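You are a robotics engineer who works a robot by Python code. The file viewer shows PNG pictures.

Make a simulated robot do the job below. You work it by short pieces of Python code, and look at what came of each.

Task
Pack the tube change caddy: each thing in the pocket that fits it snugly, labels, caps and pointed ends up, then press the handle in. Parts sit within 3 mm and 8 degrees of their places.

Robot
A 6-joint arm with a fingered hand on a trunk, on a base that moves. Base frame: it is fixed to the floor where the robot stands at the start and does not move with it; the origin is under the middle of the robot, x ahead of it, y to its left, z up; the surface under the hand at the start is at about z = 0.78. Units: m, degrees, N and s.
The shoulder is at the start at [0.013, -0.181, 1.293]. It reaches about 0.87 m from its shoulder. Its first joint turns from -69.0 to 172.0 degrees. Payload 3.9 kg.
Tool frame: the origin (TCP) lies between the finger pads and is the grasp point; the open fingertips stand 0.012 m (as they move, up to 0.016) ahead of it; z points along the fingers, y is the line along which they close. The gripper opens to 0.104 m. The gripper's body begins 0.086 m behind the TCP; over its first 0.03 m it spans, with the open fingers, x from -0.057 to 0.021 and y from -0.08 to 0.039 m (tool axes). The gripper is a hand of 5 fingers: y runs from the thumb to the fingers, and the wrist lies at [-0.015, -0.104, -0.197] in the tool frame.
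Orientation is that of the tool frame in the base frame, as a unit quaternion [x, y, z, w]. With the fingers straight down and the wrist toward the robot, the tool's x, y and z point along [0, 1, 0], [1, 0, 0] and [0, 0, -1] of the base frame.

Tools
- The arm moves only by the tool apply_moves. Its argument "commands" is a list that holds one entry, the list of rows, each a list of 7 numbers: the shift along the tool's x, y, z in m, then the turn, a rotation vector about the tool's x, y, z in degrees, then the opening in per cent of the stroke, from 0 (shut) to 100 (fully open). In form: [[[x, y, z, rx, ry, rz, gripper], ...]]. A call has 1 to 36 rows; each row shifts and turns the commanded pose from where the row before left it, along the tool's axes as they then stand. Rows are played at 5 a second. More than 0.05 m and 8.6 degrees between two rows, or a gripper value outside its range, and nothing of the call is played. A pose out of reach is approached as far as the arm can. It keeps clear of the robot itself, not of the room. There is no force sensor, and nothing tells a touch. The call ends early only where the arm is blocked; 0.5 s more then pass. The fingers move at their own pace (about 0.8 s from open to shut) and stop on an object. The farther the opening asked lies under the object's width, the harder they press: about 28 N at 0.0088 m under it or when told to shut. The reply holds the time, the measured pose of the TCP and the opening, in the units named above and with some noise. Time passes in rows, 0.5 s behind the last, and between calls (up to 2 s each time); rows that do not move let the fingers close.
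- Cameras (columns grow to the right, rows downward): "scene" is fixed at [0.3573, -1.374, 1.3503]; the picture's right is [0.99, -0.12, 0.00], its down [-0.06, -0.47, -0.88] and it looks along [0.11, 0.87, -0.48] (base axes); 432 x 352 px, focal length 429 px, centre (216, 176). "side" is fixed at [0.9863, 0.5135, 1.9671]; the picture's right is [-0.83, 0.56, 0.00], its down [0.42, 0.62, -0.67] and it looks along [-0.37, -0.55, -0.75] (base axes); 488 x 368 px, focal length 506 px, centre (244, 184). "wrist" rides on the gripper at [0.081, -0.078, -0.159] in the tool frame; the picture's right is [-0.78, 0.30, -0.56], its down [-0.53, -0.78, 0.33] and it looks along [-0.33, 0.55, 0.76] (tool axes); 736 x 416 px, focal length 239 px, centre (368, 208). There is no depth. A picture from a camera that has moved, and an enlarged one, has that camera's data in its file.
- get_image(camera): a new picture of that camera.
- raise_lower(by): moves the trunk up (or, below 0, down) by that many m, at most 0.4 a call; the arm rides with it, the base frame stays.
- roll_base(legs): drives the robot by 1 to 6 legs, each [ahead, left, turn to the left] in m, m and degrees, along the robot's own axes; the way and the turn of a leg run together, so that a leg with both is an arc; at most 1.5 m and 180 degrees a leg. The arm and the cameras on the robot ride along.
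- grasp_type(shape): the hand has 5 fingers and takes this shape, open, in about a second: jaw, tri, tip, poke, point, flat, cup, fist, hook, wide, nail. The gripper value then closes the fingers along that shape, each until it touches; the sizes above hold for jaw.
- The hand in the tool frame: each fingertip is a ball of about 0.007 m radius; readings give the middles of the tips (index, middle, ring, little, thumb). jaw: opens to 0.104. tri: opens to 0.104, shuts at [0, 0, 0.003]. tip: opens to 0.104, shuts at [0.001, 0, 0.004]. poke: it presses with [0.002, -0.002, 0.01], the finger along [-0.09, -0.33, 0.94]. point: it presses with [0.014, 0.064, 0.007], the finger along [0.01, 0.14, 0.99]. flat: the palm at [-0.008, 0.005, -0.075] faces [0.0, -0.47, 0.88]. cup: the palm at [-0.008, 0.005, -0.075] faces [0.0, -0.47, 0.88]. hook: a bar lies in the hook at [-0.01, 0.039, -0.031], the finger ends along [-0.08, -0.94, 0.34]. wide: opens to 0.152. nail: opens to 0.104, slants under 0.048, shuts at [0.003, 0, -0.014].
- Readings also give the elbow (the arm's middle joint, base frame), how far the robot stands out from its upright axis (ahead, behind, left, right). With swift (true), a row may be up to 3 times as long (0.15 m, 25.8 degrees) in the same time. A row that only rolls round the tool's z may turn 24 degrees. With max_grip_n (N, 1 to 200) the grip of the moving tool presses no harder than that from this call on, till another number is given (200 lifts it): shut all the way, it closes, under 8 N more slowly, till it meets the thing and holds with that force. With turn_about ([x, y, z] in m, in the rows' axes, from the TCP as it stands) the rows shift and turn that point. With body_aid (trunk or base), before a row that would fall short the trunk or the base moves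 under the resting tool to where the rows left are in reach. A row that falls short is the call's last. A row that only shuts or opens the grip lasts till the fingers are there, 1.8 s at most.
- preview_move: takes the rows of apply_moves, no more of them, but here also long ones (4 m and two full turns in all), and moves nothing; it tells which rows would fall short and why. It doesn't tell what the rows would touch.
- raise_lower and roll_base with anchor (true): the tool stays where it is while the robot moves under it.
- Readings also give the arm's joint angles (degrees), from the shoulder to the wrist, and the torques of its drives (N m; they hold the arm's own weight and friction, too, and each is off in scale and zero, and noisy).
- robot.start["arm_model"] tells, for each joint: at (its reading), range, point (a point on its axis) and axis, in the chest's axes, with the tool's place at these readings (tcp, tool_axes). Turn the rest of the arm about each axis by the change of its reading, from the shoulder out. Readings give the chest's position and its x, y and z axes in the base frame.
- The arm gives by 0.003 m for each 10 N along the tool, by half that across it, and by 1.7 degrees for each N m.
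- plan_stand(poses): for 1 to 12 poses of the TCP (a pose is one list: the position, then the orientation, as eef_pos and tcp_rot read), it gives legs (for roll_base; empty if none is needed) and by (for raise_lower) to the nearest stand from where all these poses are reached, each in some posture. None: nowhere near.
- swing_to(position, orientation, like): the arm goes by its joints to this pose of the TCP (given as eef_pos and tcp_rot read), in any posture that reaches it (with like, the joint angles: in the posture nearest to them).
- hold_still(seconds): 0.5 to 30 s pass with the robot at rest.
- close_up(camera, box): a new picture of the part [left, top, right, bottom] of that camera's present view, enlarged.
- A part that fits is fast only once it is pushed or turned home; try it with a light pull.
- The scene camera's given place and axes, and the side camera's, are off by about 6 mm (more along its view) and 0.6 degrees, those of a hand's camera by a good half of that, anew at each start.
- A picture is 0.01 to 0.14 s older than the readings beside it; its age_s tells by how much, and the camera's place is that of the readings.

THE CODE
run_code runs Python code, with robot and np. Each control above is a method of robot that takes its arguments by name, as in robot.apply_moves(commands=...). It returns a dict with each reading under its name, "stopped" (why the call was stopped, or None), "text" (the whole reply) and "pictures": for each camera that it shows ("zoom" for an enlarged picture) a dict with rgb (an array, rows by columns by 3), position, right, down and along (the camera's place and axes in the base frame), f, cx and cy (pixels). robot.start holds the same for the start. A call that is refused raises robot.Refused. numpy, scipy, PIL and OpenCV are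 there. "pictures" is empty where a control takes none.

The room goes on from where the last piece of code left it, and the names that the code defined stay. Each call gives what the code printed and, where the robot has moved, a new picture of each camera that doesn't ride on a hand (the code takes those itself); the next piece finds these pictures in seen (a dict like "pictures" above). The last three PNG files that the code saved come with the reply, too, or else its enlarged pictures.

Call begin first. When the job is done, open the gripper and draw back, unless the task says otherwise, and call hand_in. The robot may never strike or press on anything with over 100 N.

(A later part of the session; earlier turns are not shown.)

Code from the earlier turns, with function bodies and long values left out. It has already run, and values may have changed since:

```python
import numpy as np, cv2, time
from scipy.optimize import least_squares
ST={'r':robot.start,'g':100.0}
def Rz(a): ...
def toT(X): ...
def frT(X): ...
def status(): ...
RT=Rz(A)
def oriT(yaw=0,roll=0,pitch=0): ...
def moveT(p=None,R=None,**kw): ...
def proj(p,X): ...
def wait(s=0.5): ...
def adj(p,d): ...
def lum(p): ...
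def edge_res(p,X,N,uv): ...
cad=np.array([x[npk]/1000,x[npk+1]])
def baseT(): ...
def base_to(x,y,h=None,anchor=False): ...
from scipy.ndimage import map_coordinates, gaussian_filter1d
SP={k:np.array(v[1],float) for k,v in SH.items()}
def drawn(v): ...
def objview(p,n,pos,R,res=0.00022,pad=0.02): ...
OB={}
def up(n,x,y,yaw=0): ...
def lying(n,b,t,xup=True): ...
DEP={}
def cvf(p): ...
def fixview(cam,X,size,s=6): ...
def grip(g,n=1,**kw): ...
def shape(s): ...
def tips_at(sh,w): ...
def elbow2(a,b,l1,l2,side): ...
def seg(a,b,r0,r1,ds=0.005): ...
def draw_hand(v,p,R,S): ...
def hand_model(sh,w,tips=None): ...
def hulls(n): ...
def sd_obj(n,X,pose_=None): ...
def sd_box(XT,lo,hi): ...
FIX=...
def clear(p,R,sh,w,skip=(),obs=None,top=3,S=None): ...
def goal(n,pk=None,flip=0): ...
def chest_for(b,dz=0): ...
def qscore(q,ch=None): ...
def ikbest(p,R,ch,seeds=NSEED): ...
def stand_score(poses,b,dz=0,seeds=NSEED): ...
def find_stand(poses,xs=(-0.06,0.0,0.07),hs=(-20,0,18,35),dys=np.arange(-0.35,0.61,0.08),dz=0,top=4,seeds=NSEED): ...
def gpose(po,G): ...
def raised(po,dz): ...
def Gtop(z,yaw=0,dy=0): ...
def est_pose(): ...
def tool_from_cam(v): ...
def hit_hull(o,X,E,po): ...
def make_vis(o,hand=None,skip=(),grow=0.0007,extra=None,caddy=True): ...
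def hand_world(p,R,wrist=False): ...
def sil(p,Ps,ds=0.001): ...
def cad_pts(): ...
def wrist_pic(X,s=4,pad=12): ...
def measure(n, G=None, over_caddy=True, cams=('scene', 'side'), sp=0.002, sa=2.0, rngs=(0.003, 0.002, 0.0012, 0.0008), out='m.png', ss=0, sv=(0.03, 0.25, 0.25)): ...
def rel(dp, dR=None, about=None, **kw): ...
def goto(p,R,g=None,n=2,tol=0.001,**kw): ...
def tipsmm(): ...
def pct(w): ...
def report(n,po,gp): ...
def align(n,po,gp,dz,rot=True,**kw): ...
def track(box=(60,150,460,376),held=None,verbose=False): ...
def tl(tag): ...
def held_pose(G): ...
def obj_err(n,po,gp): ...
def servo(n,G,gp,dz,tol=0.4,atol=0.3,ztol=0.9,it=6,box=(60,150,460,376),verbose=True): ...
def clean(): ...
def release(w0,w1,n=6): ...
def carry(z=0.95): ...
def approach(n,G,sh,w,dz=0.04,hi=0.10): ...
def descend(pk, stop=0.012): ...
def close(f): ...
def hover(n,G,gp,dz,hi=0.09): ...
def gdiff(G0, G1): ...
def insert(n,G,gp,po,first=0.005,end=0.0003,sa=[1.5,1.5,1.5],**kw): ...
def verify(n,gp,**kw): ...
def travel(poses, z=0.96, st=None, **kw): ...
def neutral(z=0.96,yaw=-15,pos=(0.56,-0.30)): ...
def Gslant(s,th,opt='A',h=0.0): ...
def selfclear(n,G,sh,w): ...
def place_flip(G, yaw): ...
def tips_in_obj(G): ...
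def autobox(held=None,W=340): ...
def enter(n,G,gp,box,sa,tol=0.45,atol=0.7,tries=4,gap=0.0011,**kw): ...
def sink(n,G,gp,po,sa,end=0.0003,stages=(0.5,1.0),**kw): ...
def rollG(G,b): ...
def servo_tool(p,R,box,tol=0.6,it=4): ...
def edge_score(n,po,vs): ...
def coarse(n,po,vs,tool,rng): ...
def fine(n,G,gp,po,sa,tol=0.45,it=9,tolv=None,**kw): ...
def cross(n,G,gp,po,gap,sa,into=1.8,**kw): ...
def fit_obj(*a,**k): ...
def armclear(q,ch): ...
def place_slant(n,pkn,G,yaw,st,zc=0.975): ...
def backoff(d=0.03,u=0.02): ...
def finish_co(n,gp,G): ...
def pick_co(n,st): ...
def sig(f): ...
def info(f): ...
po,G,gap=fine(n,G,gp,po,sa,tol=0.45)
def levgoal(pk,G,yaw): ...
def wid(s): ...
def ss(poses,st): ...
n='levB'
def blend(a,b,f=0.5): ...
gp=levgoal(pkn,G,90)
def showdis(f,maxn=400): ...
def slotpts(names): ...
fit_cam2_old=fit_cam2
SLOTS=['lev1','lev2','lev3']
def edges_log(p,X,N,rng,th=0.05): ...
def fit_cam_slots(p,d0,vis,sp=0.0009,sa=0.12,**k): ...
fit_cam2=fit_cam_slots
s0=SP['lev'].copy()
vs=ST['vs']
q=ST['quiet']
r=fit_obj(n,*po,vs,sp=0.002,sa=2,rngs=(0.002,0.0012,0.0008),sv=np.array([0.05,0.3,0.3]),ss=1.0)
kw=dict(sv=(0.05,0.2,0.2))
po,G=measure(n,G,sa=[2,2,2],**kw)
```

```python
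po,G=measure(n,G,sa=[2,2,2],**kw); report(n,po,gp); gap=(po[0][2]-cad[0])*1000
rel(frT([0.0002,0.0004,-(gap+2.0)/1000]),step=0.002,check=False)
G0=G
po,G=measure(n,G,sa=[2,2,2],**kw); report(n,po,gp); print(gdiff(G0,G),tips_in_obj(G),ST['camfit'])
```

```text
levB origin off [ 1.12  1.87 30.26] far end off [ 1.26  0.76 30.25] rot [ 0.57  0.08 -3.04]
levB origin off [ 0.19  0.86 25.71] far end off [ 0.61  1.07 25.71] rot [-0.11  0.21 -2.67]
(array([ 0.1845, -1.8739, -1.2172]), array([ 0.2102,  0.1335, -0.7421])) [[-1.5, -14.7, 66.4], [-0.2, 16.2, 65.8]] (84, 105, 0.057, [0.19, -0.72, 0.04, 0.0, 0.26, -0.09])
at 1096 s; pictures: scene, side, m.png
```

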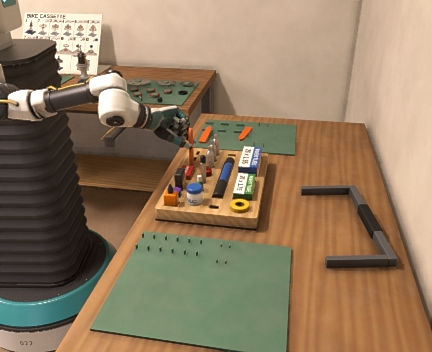

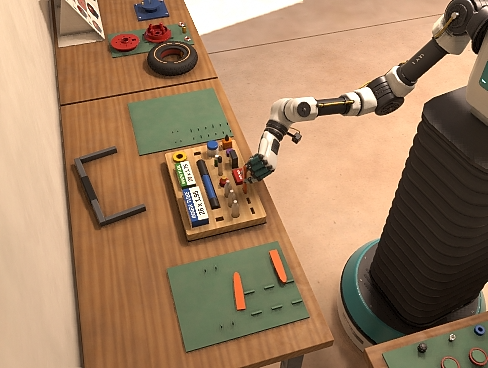

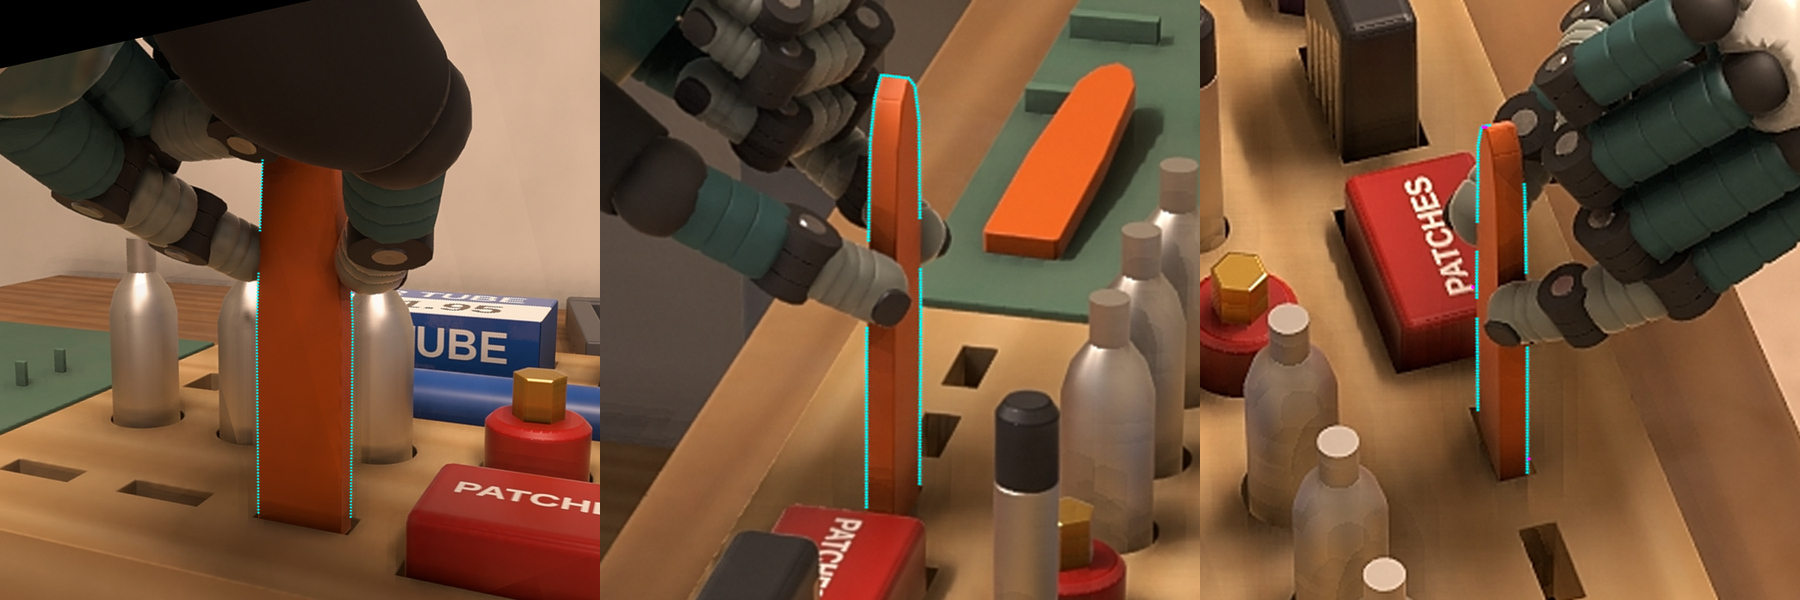

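```python
for dz in [0.018,0.008,0.002]:
    align(n,po,gp,dz,rot=True,step=0.002,check=False)
    G0=G
    po,G=measure(n,G,sa=[2,2,2],**kw); report(n,po,gp); print('  ',gdiff(G0,G),tips_in_obj(G),ST['r']['gripper_width'])
    if po[0][2]-gp[0][2]>dz+0.003: print('stuck'); break
```

```text
levB origin off [ 0.71 -0.68 19.  ] far end off [ 2.21  0.39 18.98] rot [-0.54  0.78  1.53]
   (array([-0.0211, -1.0558, -0.586 ]), array([-0.7509,  0.5615, -1.2596])) [[-0.8, -15.2, 65.3], [-1.3, 15.8, 64.4]] 0.0188
levB origin off [ 0.17 -0.55  8.36] far end off [-1.76 -0.75  8.34] rot [ 0.09 -0.99  0.93]
   (array([-0.5639,  0.6959,  1.5713]), array([-0.8742, -0.8217, -0.1748])) [[-0.9, -15.4, 65.5], [-0.1, 16.7, 65.4]] 0.0174
  few slot edges
levB origin off [0.4  0.12 1.47] far end off [-0.39  0.02  1.47] rot [ 0.05 -0.4  -0.1 ]
   (array([-1.9632,  0.4056, -0.2263]), array([-0.0243, -0.1866, -0.0234])) [[-0.2, -15.0, 63.8], [0.6, 17.1, 63.7]] 0.0174
at 1101 s; pictures: scene, side, m.png
```

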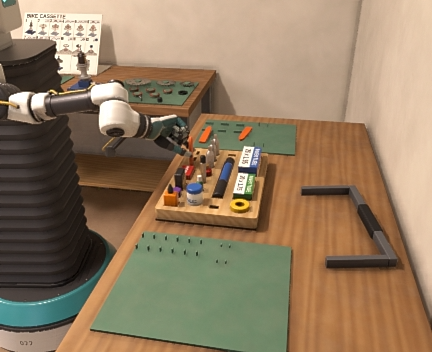

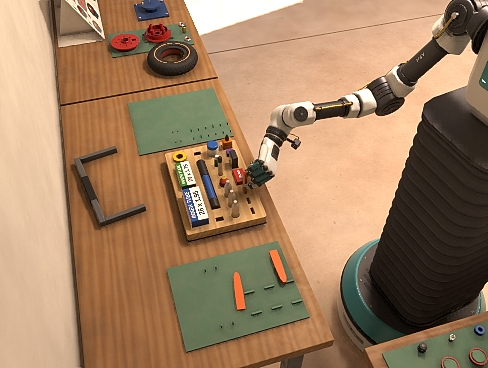

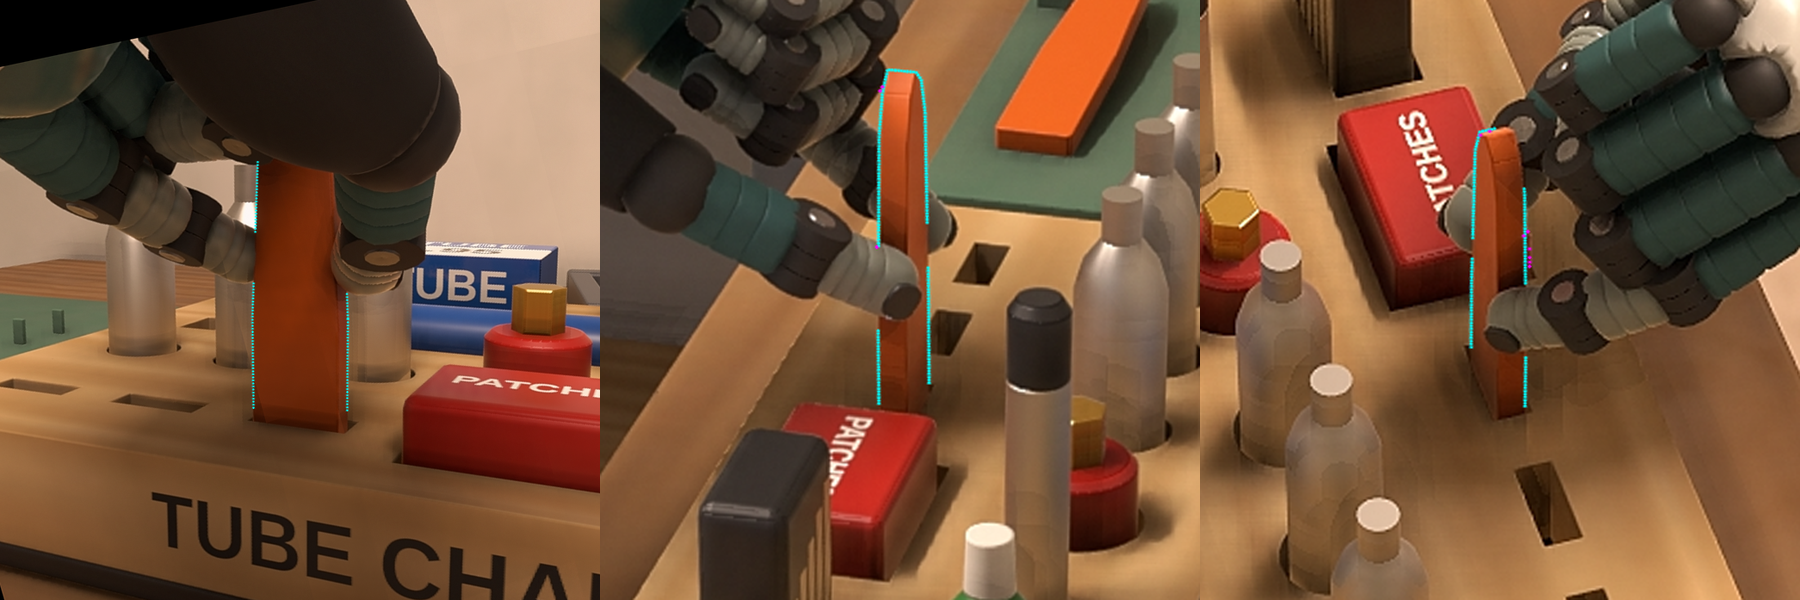

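```python
for w in [0.018,0.022,0.026,0.03]: print(w,selfclear(n,G,'tip',w))
rel([0,0,-0.0013],check=False); wait(0.5)
po,G=measure(n,G,sa=[2,2,2],**kw); report(n,po,gp)
release(0.018,0.026,7)
OB[n]=po
po,_=measure(n,None,sa=[2,2,2],**kw); report(n,po,gp); print(tipsmm())
```

```text
0.018 (1.6, 'f3')
0.022 (1.3, 'f3')
0.026 (1.0, 'f3')
0.03 (1.0, 'f3')
levB origin off [0.24 0.78 0.57] far end off [-0.84  0.61  0.56] rot [ 0.09 -0.55 -0.02]
levB origin off [0.25 0.77 0.52] far end off [-0.03  0.65  0.52] rot [ 0.06 -0.14  0.66]
[[0.2, 21.1, 4.3], [-8.8, -3.8, -47.5], [-24.9, -6.5, -56.1], [-35.8, -7.8, -61.9], [-0.3, -20.0, 2.7]]
at 1106 s; pictures: scene, side, m.png
```

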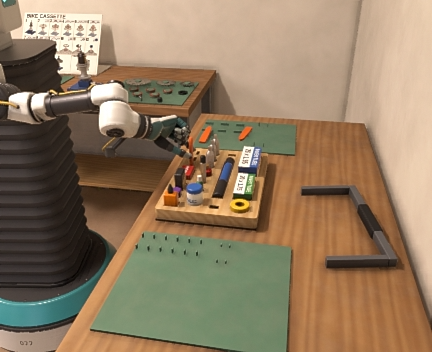

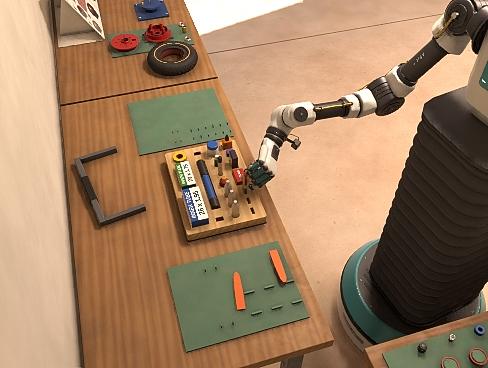

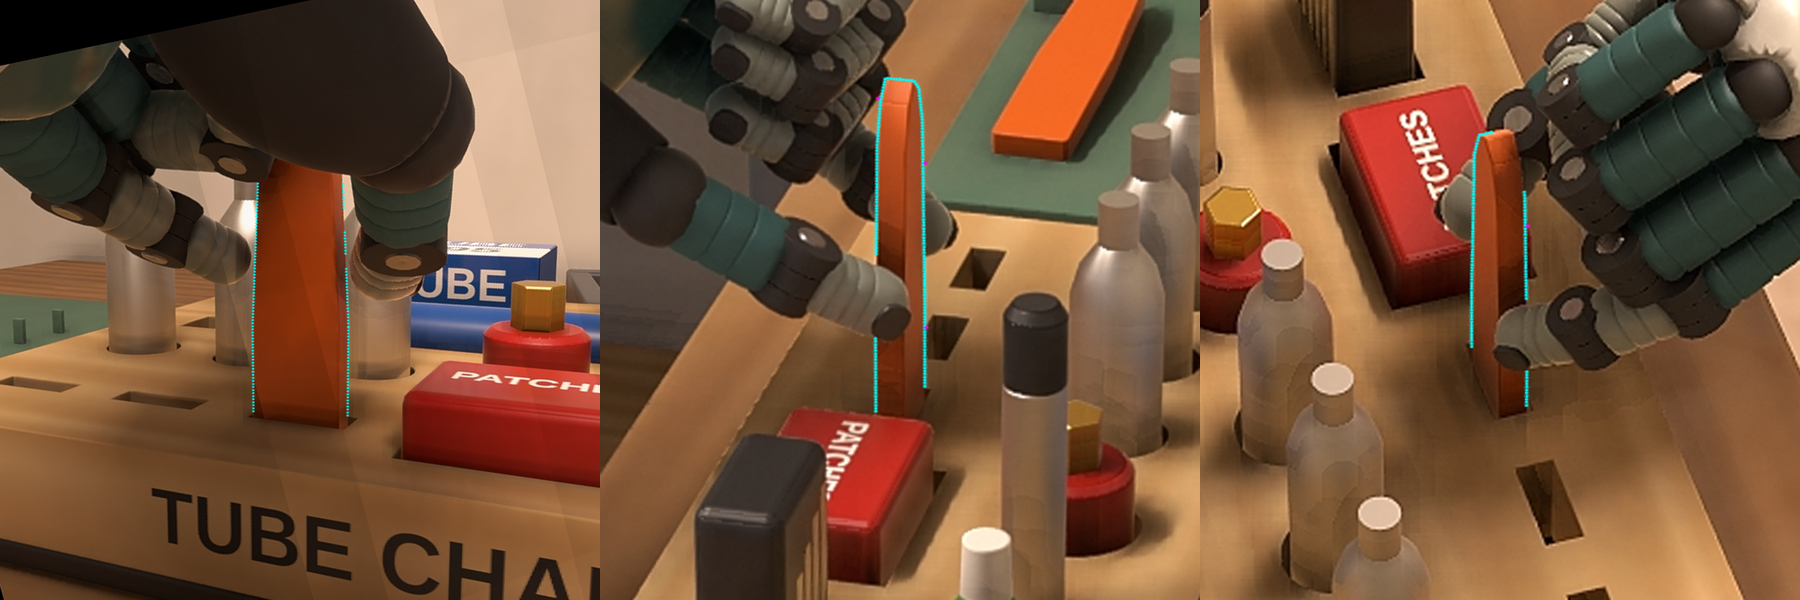

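```python
OB[n]=po
rel(frT([-0.022,0,0.006]),step=0.004,check=False)
rel(frT([-0.015,0,0.02]),step=0.01)
verify(n,gp,sa=[2,2,2],**kw)
rel(frT([-0.01,0,0.02]),step=0.01); carry(0.975); status()
```

```text
levB origin off [0.2  0.78 0.29] far end off [0.05 0.63 0.29] rot [ 0.08 -0.07  0.86]
t 1111.2 T-pos [ 0.4479 -0.1763  0.9754] w 0.0266 q [  9.2  27.3 110.9  54.8 -57.2 -90.7] base [-0.1417, 0.0441, -8.1] trunk [-0.396, 0.061]
at 1111 s; pictures: scene, side, m.png
```

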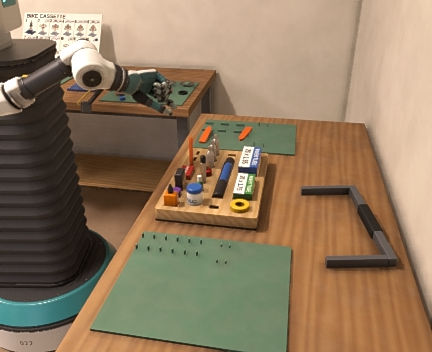

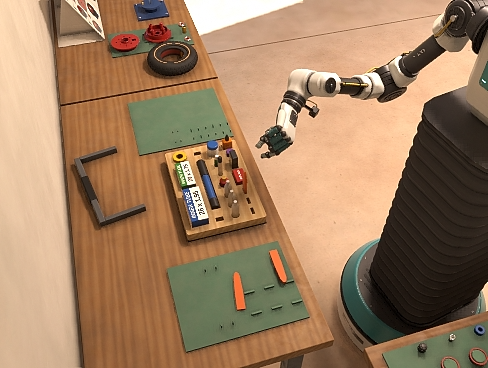

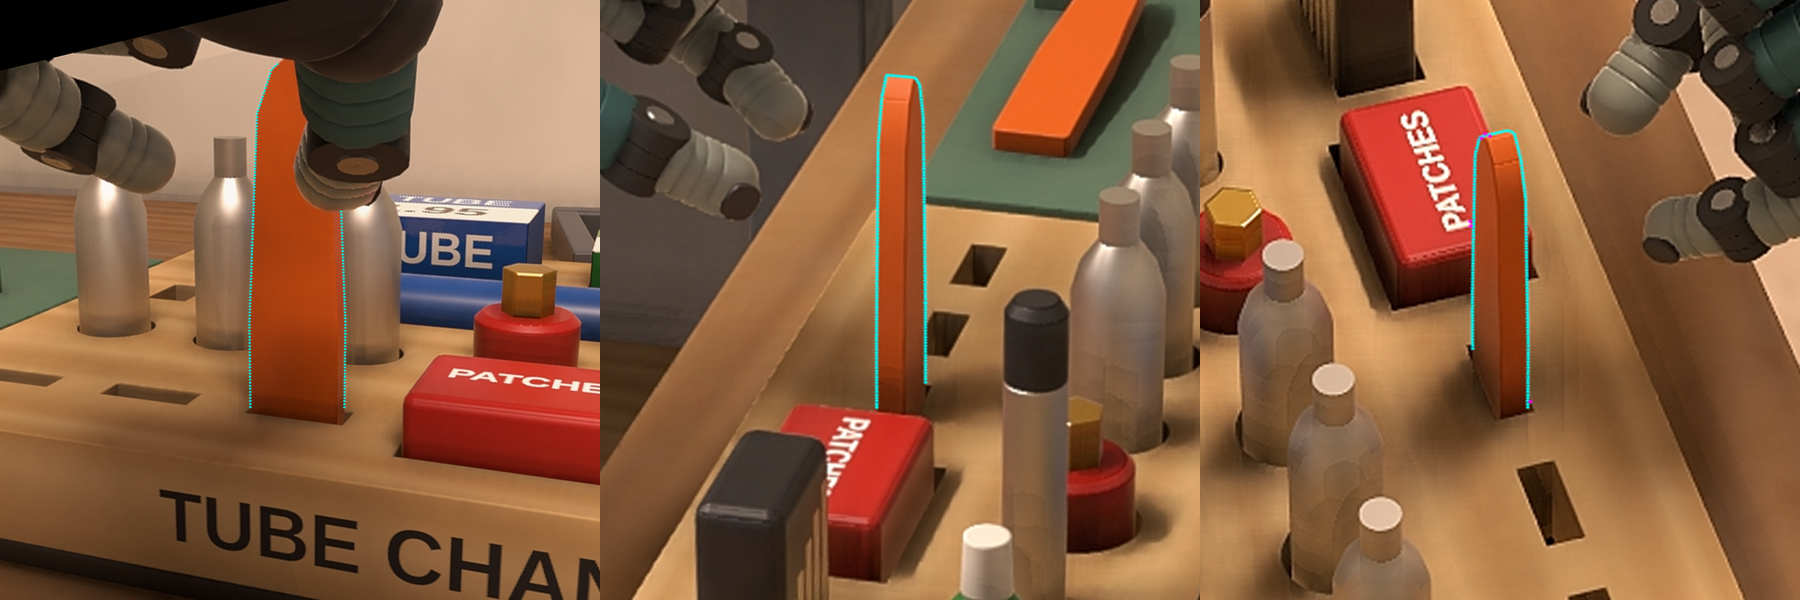

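```python
n='levA'
for th in [45,52]:
    G=Gslant(0.085,th,'B'); pk=gpose(OB[n],G); h=gpose(levgoal('lev1',G,-90),G)
    print(th,clear(pk[0],pk[1],'tip',wid(0.085)+0.009,skip=(n,),top=3), clear(h[0],h[1],'tip',0.028,skip=(n,),top=2))
    for st in [(-0.15,0.04,50),(-0.12,0.02,50),(-0.12,0.04,42),(-0.08,0.04,42),(-0.15,0.04,58)]:
        print('  pick',st,ss([pk,raised(pk,0.08),raised(pk,0.16)],st))
    for st in [(-0.2,0.04,35),(-0.2,0.04,42),(-0.2,0.04,50),(-0.15,0.04,42),(-0.15,0.04,50),(-0.2,0.04,25)]:
        print('  place',st,ss([h,raised(h,0.06),raised(h,0.13)],st))
```

```text
45 [(1.8, 'matL', 't4'), (5.9, 'rail3', 't4'), (6.5, 'rail4', 'f0')] [(28.2, 'levB', 'f0'), (41.2, 'co2', 't0')]
  pick (-0.15, 0.04, 50) (16.8, [[32, 5, 41, -51, -78, 49], [30, 6, 60, -48, -89, 36], [32, 7, 71, -48, -98, 26]])
  pick (-0.12, 0.02, 50) (15.2, [[30, 2, 45, -53, -82, 49], [29, 2, 62, -52, -91, 37], [31, 2, 73, -53, -99, 26]])
  pick (-0.12, 0.04, 42) (13.6, [[33, -4, 39, -59, -77, 49], [31, -4, 58, -57, -86, 35], [34, -5, 69, -58, -94, 24]])
  pick (-0.08, 0.04, 42) (3.8, [[26, -7, 50, -61, -81, 47], [26, -8, 66, -61, -89, 33], [29, -9, 77, -62, -96, 22]])
  pick (-0.15, 0.04, 58) (10.9, [[24, 13, 52, -42, -84, 49], [23, 15, 68, -40, -95, 38], [26, 17, 79, -40, -104, 28]])
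  place (-0.2, 0.04, 35) (21.0, [[17, 15, 71, -41, -78, 143], [18, 17, 80, -38, -86, 136], [22, 19, 89, -36, -94, 128]])
  place (-0.2, 0.04, 42) (14.4, [[9, 24, 77, -32, -83, 148], [10, 27, 87, -29, -91, 142], [13, 31, 96, -25, -101, 136]])
  place (-0.2, 0.04, 50) (8.1, [[-3, 34, 85, -21, -89, 157], [-4, 41, 95, -14, -97, 156], [-5, 51, 105, -4, -107, 157]])
  place (-0.15, 0.04, 42) (8.7, [[1, 22, 88, -34, -88, 149], [2, 26, 98, -30, -96, 143], [5, 30, 106, -27, -106, 137]])
  place (-0.15, 0.04, 50) (2.0, [[-10, 33, 95, -22, -94, 160], [-12, 41, 105, -15, -103, 159], [-15, 55, 116, -1, -113, 165]])
  place (-0.2, 0.04, 25) (14.8, [[26, 5, 60, -51, -70, 141], [27, 5, 71, -48, -78, 132], [30, 5, 79, -47, -85, 123]])
52 [(1.8, 'matL', 't4'), (6.8, 'table', 't4'), (7.4, 'rail3', 't4')] [(27.7, 'levB', 'f0'), (40.1, 'caddy', 'f3')]
  pick (-0.15, 0.04, 50) (17.1, [[28, 7, 51, -45, -78, 48], [27, 8, 67, -42, -89, 37], [30, 9, 77, -42, -98, 27]])
  pick (-0.12, 0.02, 50) (12.9, [[26, 3, 54, -48, -80, 48], [26, 3, 69, -46, -91, 37], [30, 4, 79, -47, -100, 27]])
  pick (-0.12, 0.04, 42) (10.7, [[29, -3, 49, -53, -76, 47], [29, -3, 65, -52, -86, 35], [32, -4, 75, -52, -94, 25]])
  pick (-0.08, 0.04, 42) (0.5, [[23, -6, 59, -56, -79, 45], [23, -7, 73, -55, -88, 33], [27, -8, 83, -56, -96, 23]])
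  pick (-0.15, 0.04, 58) (10.3, [[20, 15, 61, -36, -83, 49], [20, 17, 75, -33, -95, 40], [23, 20, 85, -33, -105, 32]])
  place (-0.2, 0.04, 35) (20.4, [[14, 15, 70, -47, -73, 152], [15, 16, 81, -43, -80, 143], [18, 19, 90, -40, -89, 134]])
  place (-0.2, 0.04, 42) (16.3, [[7, 23, 76, -39, -78, 156], [7, 26, 87, -34, -87, 149], [9, 30, 96, -30, -96, 142]])
  place (-0.2, 0.04, 50) (7.9, [[-4, 33, 83, -28, -85, 164], [-6, 39, 94, -21, -93, 161], [-8, 49, 105, -12, -103, 161]])
  place (-0.15, 0.04, 42) (14.1, [[-1, 21, 87, -40, -83, 156], [-1, 24, 97, -36, -91, 149], [2, 29, 107, -32, -101, 143]])
  place (-0.15, 0.04, 50) (5.4, [[-12, 31, 93, -30, -90, 166], [-14, 38, 104, -23, -99, 163], [-16, 50, 115, -12, -110, 166]])
  place (-0.2, 0.04, 25) (12.0, [[23, 4, 60, -57, -66, 150], [24, 5, 71, -53, -72, 139], [27, 5, 80, -50, -80, 129]])
at 1111 s; pictures: none, as the robot has not moved
```

```python
print({k:v for k,v in FIX.items() if 'rail' not in k})
G=Gslant(0.085,48,'B'); pk=gpose(OB[n],G)
print(clear(pk[0],pk[1],'tip',0.03,skip=(n,),top=8))
print(toT(pk[0]+pk[1]@[0.081,-0.078,-0.159]),toT(pk[0]+pk[1]@[-0.015,-0.104,-0.197]))
b=baseT(); moveT([b[0]+0.60,b[1]-0.22,0.985],oriT(20),astep=5)
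neutral(0.985,-15,(0.60,-0.3)); status()
base_to(-0.16,0.04,50); status()
```

```text
{'caddy': ([0.465, -0.404, 0.78], [0.704, -0.06, 0.8163]), 'table': ([0.418, -1.8, 0.7], [1.02, 0.33, 0.782]), 'matL': ([0.455, 0.008, 0.78], [0.778, 0.254, 0.787]), 'matR': ([0.457, -0.73, 0.78], [0.778, -0.45, 0.787]), 'wall': ([1.025, -2, 0], [1.2, 1, 3]), 'tabg_0n': ([0.6337999999999999, -0.4785, 0.78], [0.637, -0.4725, 0.7945]), 'tabg_0f': ([0.6517999999999999, -0.4785, 0.78], [0.655, -0.4725, 0.7945]), 'tabg_1n': ([0.6337999999999999, -0.53, 0.78], [0.637, -0.524, 0.7945]), 'tabg_1f': ([0.6517999999999999, -0.53, 0.78], [0.655, -0.524, 0.7945]), 'tabc3_0n': ([0.5632, -0.4765, 0.78], [0.5664, -0.4705, 0.7965]), 'tabc3_0f': ([0.5892, -0.4765, 0.78], [0.5923999999999999, -0.4705, 0.7965]), 'tabc3_1n': ([0.5632, -0.5165, 0.78], [0.5664, -0.5105, 0.7965]), 'tabc3_1f': ([0.5892, -0.5165, 0.78], [0.5923999999999999, -0.5105, 0.7965]), 'tabc2_0n': ([0.5114000000000001, -0.4765, 0.78], [0.5146000000000001, -0.4705, 0.7965]), 'tabc2_0f': ([0.5374, -0.4765, 0.78], [0.5406, -0.4705, 0.7965]), 'tabc2_1n': ([0.5114000000000001, -0.5165, 0.78], [0.5146000000000001, -0.5105, 0.7965]), 'tabc2_1f': ([0.5374, -0.5165, 0.78], [0.5406, -0.5105, 0.7965]), 'tabc1_0n': ([0.4594, -0.4765, 0.78], [0.46259999999999996, -0.4705, 0.7965]), 'tabc1_0f': ([0.4854, -0.4765, 0.78], [0.4886, -0.4705, 0.7965]), 'tabc1_1n': ([0.4594, -0.5165, 0.78], [0.46259999999999996, -0.5105, 0.7965]), 'tabc1_1f': ([0.4854, -0.5165, 0.78], [0.4886, -0.5105, 0.7965])}
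[(1.9, 'matL', 't4'), (6.4, 'rail3', 't4'), (6.9, 'table', 't4'), (7.5, 'rail4', 'f0'), (43.6, 'rail5', 'f0'), (48.3, 'rail1', 'f0'), (49.6, 'rail0', 'f4'), (67.2, 'levC', 'f0')]
[0.4106 0.291  0.8737] [0.3807 0.2395 0.962 ]
t 1117.3 T-pos [ 0.4927 -0.1988  0.9854] w 0.0266 q [ 35.4   6.7  87.4  -2.4 -86.1  12.5] base [-0.1417, 0.0441, -8.1] trunk [-0.396, 0.061]
t 1120.8 T-pos [0.4545 0.3067 0.9839] w 0.0266 q [ 35.4   6.8  87.3  -2.3 -86.1  12.5] base [-0.1394, 0.0854, 32.5] trunk [-0.396, 0.061]
at 1121 s; pictures: scene, side
```

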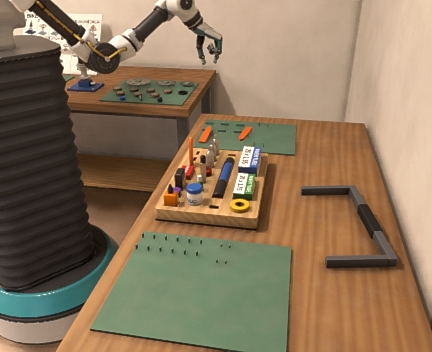

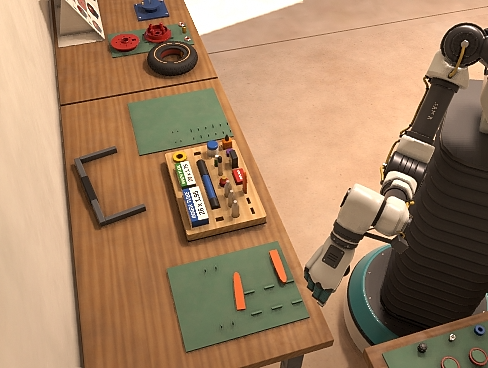

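```python
approach(n,G,'tip',wid(0.085)+0.010,dz=0.028)
status()
po,_=measure(n,None,over_caddy=False,sa=[2,2,2])
print(toT(po[0])*1000, toT(OB[n][0])*1000); print((RT.T@po[1]).round(3))
```

```text
clear [(1.9, 'matL', 't4'), (6.5, 'rail3', 't4'), (6.9, 'table', 't4')]
t 1126.9 T-pos [0.4839 0.1282 0.8276] w 0.0285 q [ 30.    6.9  51.2 -46.6 -81.5  44.1] base [-0.1394, 0.0853, 32.5] trunk [-0.396, 0.061]
[480.9954  39.3228 791.0679] [481.0481  39.705  790.6063]
[[ 0.012  0.999  0.038]
 [-0.076 -0.037  0.996]
 [ 0.997 -0.015  0.076]]
at 1127 s; pictures: scene, side, m.png
```

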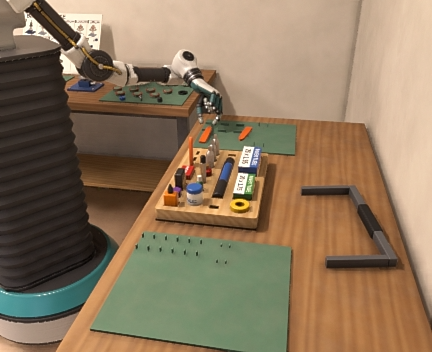

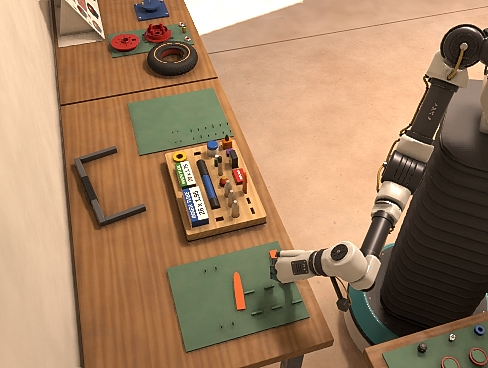

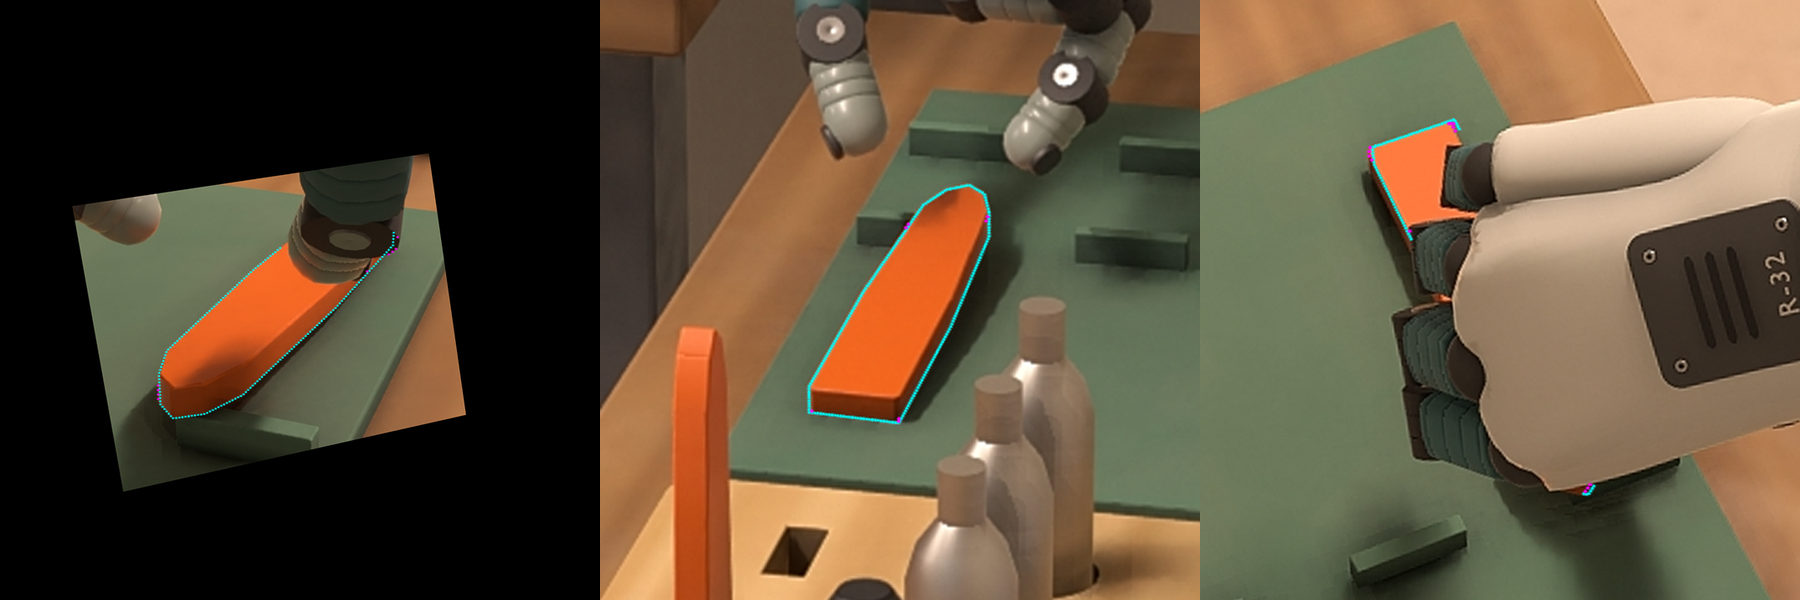

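```python
OB[n]=blend(OB[n],po,0.5)
G=Gslant(0.085,48,'B',h=-0.0005); pk=gpose(OB[n],G)
descend(pk)
def tipcheck(n,k=2):
    acc=[]
    for i in range(k):
        po,_=measure(n,None,over_caddy=False,sa=[2,2,2]); tp=ST['tool']
        Gx=(po[1].T@(tp[0]-po[0]),po[1].T@tp[1]); acc.append(tips_in_obj(Gx))
    print('tips',np.mean(acc,0).round(1).tolist(),'z',round(toT(tp[0]+tp[1][:,2]*0.0035)[2]*1000,1),'obj',toT(po[0])*1000)
    return po,Gx,np.mean(acc,0)
po,Gx,tt=tipcheck(n)
```

```text
at pick, off [-1.5  0.3  0.2] corr [-0.1 -0.4 -1.2]
tips [[0.6, 21.4, 84.6], [0.2, -23.2, 85.4]] z 796.5 obj [480.6342  39.7255 790.0501]
at 1133 s; pictures: scene, side, m.png
```

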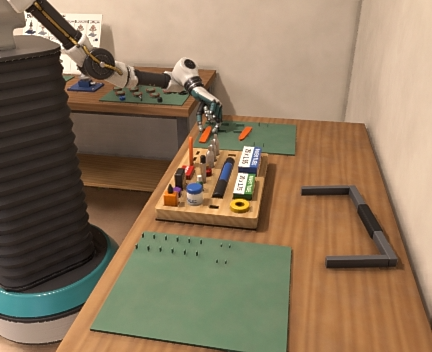

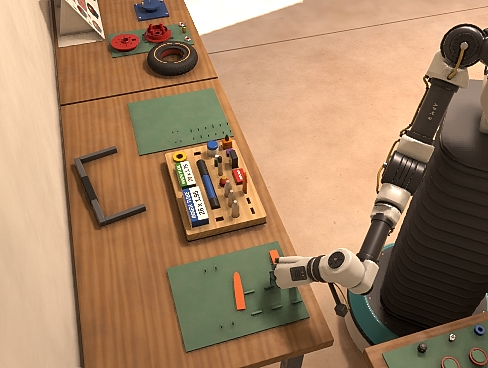

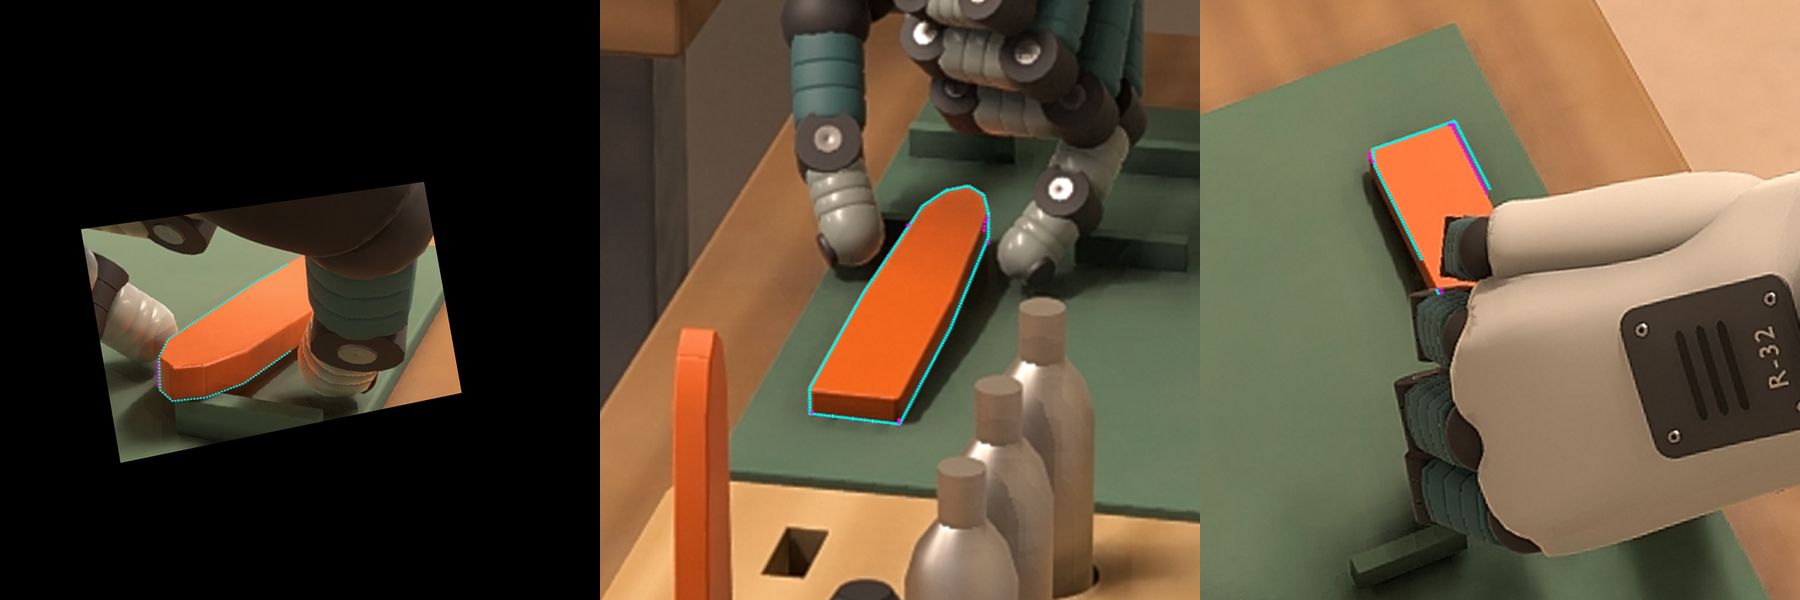

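```python
rel(frT([0.0006,0,-0.0007]),check=False); wait(0.5)
close(10)
tp=est_pose(); G=(po[1].T@(tp[0]-po[0]),po[1].T@tp[1])
rel([0,0,0.004],step=0.002); rel([0,0,0.018],step=0.004); wait(0.5)
G0=G
po,G=measure(n,G,over_caddy=False,sa=[3,6,3],rngs=(0.006,0.003,0.002,0.0012,0.0008))
print(gdiff(G0,G), tips_in_obj(G), ST['r']['gripper_width']); print(toT(po[0])*1000); print((RT.T@po[1]).round(3))
```

```text
w 0.0148 [[0.9, 12.9, 3.9], [-8.2, -3.9, -53.3], [-25.0, -7.0, -61.9], [-36.5, -7.2, -67.0], [0.2, -14.6, 2.6]]
(array([1.8849, 0.3828, 3.7724]), array([0.9708, 2.9502, 0.0976])) [[-1.2, 12.8, 85.5], [-0.7, -14.7, 85.6]] 0.0141
[480.3468  40.2148 808.5516]
[[ 0.024  0.999  0.047]
 [-0.128 -0.044  0.991]
 [ 0.992 -0.03   0.127]]
at 1139 s; pictures: scene, side, m.png
```

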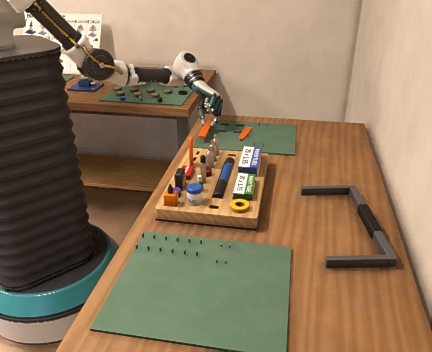

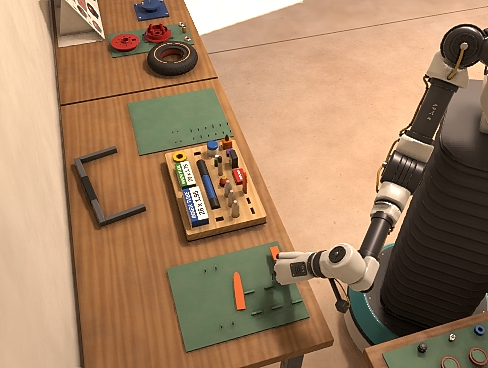

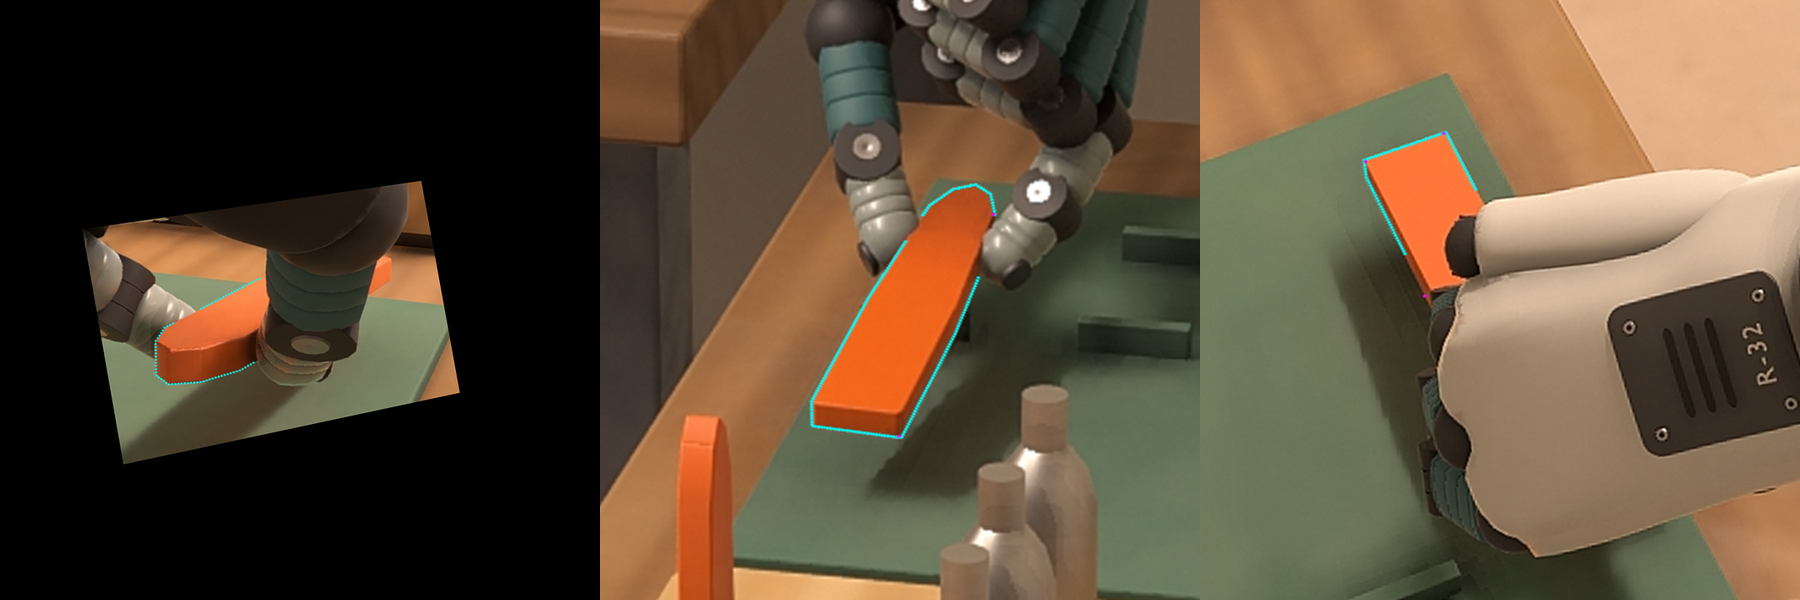

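```python
pkn='lev1'; st=(-0.2,0.04,35)
gp=levgoal(pkn,G,-90); h=gpose(gp,G)
print(ss([h,raised(h,0.06),raised(h,0.125)],st))
carry(0.94); b=baseT(); print(b)
off=toT(h[0])[:2]-np.array(st[:2]); off=(Rz(b[2]-st[2])@np.r_[off,0])[:2]
tgt=np.array([b[0]+off[0],b[1]+off[1],0.995]); print(tgt)
moveT(tgt,Rz(b[2]-st[2])@h[1],astep=4); status()
print(tipsmm())
base_to(*st); status()
hover(n,G,gp,DEP[pkn]+0.016); wait(0.5)
G0=G
po,G=measure(n,G,sa=[3,4,3],rngs=(0.005,0.003,0.002,0.0012,0.0008),**kw); report(n,po,gp); print(gdiff(G0,G),tips_in_obj(G),ST['camfit'])
```

```text
(21.5, [[17, 15, 70, -41, -78, 143], [18, 17, 80, -38, -86, 135], [22, 19, 88, -37, -93, 128]])
[-0.1586  0.0393 50.05  ]
[0.5494 0.0903 0.995 ]
t 1146.3 T-pos [0.5484 0.0892 0.9936] w 0.014 q [ 20.9  19.   87.6 -36.4 -93.5 128.4] base [-0.1394, 0.0853, 32.5] trunk [-0.396, 0.061]
[[0.9, 12.9, 3.9], [-7.6, -3.4, -59.1], [-23.8, -4.6, -66.0], [-36.7, -6.0, -70.2], [0.2, -14.6, 2.6]]
t 1148.8 T-pos [ 0.4975 -0.0942  0.9927] w 0.014 q [ 20.9  18.9  87.5 -36.7 -93.4 128.4] base [-0.1805, 0.0966, 17.8] trunk [-0.396, 0.061]
levA origin off [-2.59  3.55 45.25] far end off [ 0.59  3.21 45.2 ] rot [ 0.16  1.63 -0.89]
(array([-1.8355, -0.6265, -2.4394]), array([-0.5458, -1.8379,  0.8045])) [[-1.7, 13.2, 85.3], [-0.7, -14.3, 85.2]] (15, 16, 0.027, [-0.18, 0.24, -0.03, -0.02, -0.01, 0.01])
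at 1152 s; pictures: scene, side, m.png
```

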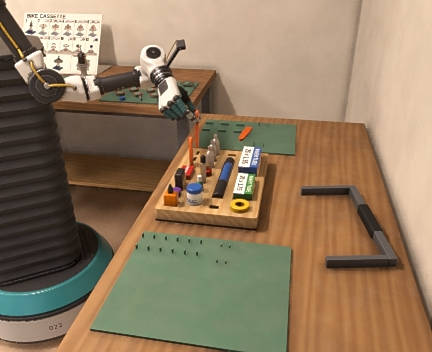

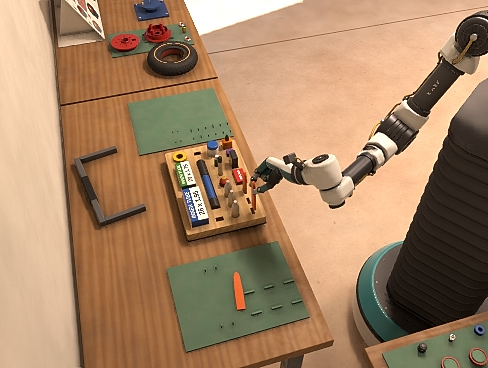

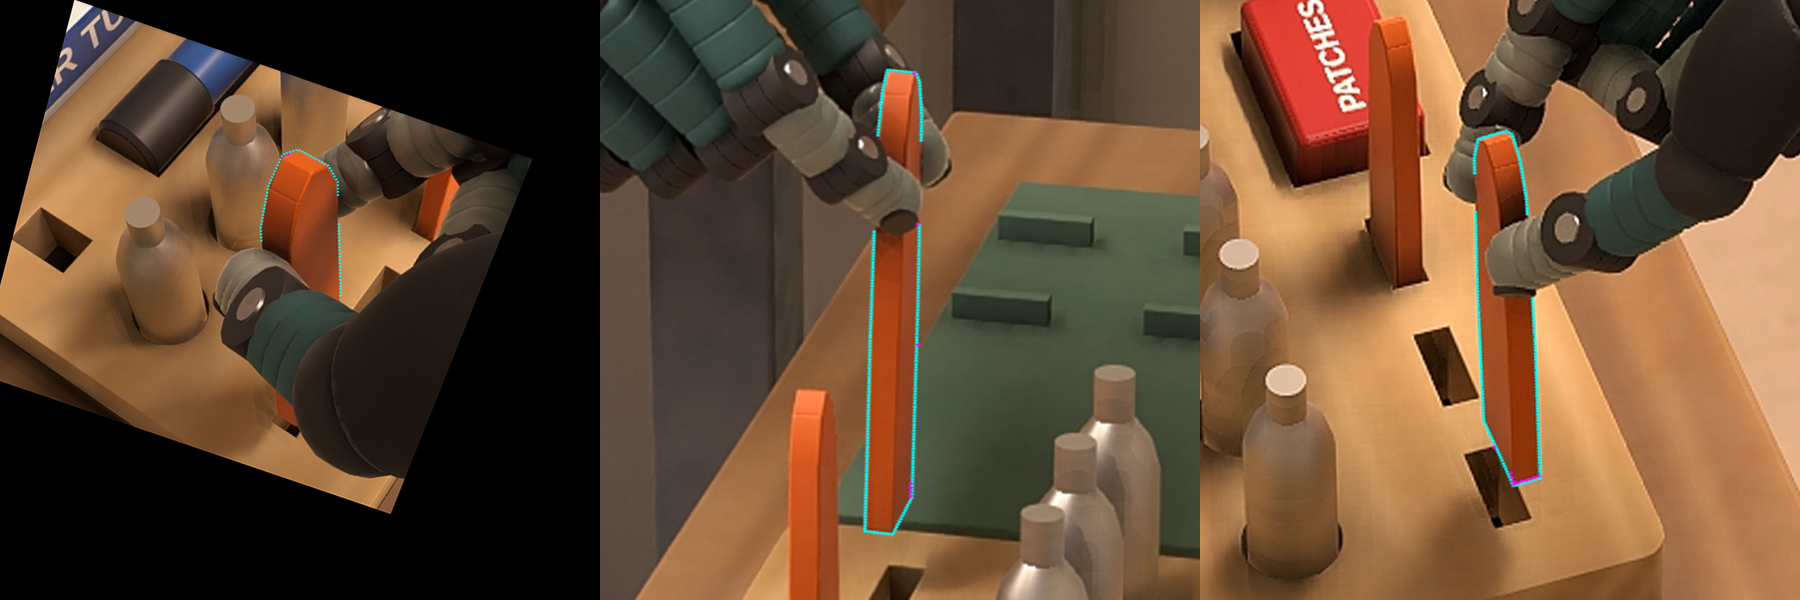

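```python
fit_cam2=fit_cam2_old
kw=dict(sv=(0.1,0.15,0.15))
po,G=measure(n,G,sa=[2,2,2],**kw); report(n,po,gp)
align(n,po,gp,DEP[pkn]+0.009,rot=True); wait(0.5)
po,G=measure(n,G,sa=[2,3,2],**kw); report(n,po,gp)
align(n,po,gp,DEP[pkn]+0.004,rot=True); wait(0.5)
for i in range(3):
    po,G=measure(n,G,sa=[2,3,2],**kw); report(n,po,gp)
```

```text
levA origin off [-2.54  3.45 45.38] far end off [ 0.68  3.21 45.33] rot [ 0.12  1.66 -0.68]
levA origin off [ 0.12 -1.59 36.79] far end off [ 0.75 -1.49 36.79] rot [-0.05  0.32 -0.29]
levA origin off [ 0.05 -0.65 32.64] far end off [-0.12 -0.79 32.64] rot [ 0.07 -0.09  0.14]
levA origin off [ 0.08 -0.63 32.69] far end off [-0.11 -0.75 32.69] rot [ 0.07 -0.09  0.15]
levA origin off [ 0.07 -0.6  32.68] far end off [-0.1  -0.71 32.68] rot [ 0.06 -0.09  0.15]
at 1157 s; pictures: scene, side, m.png
```

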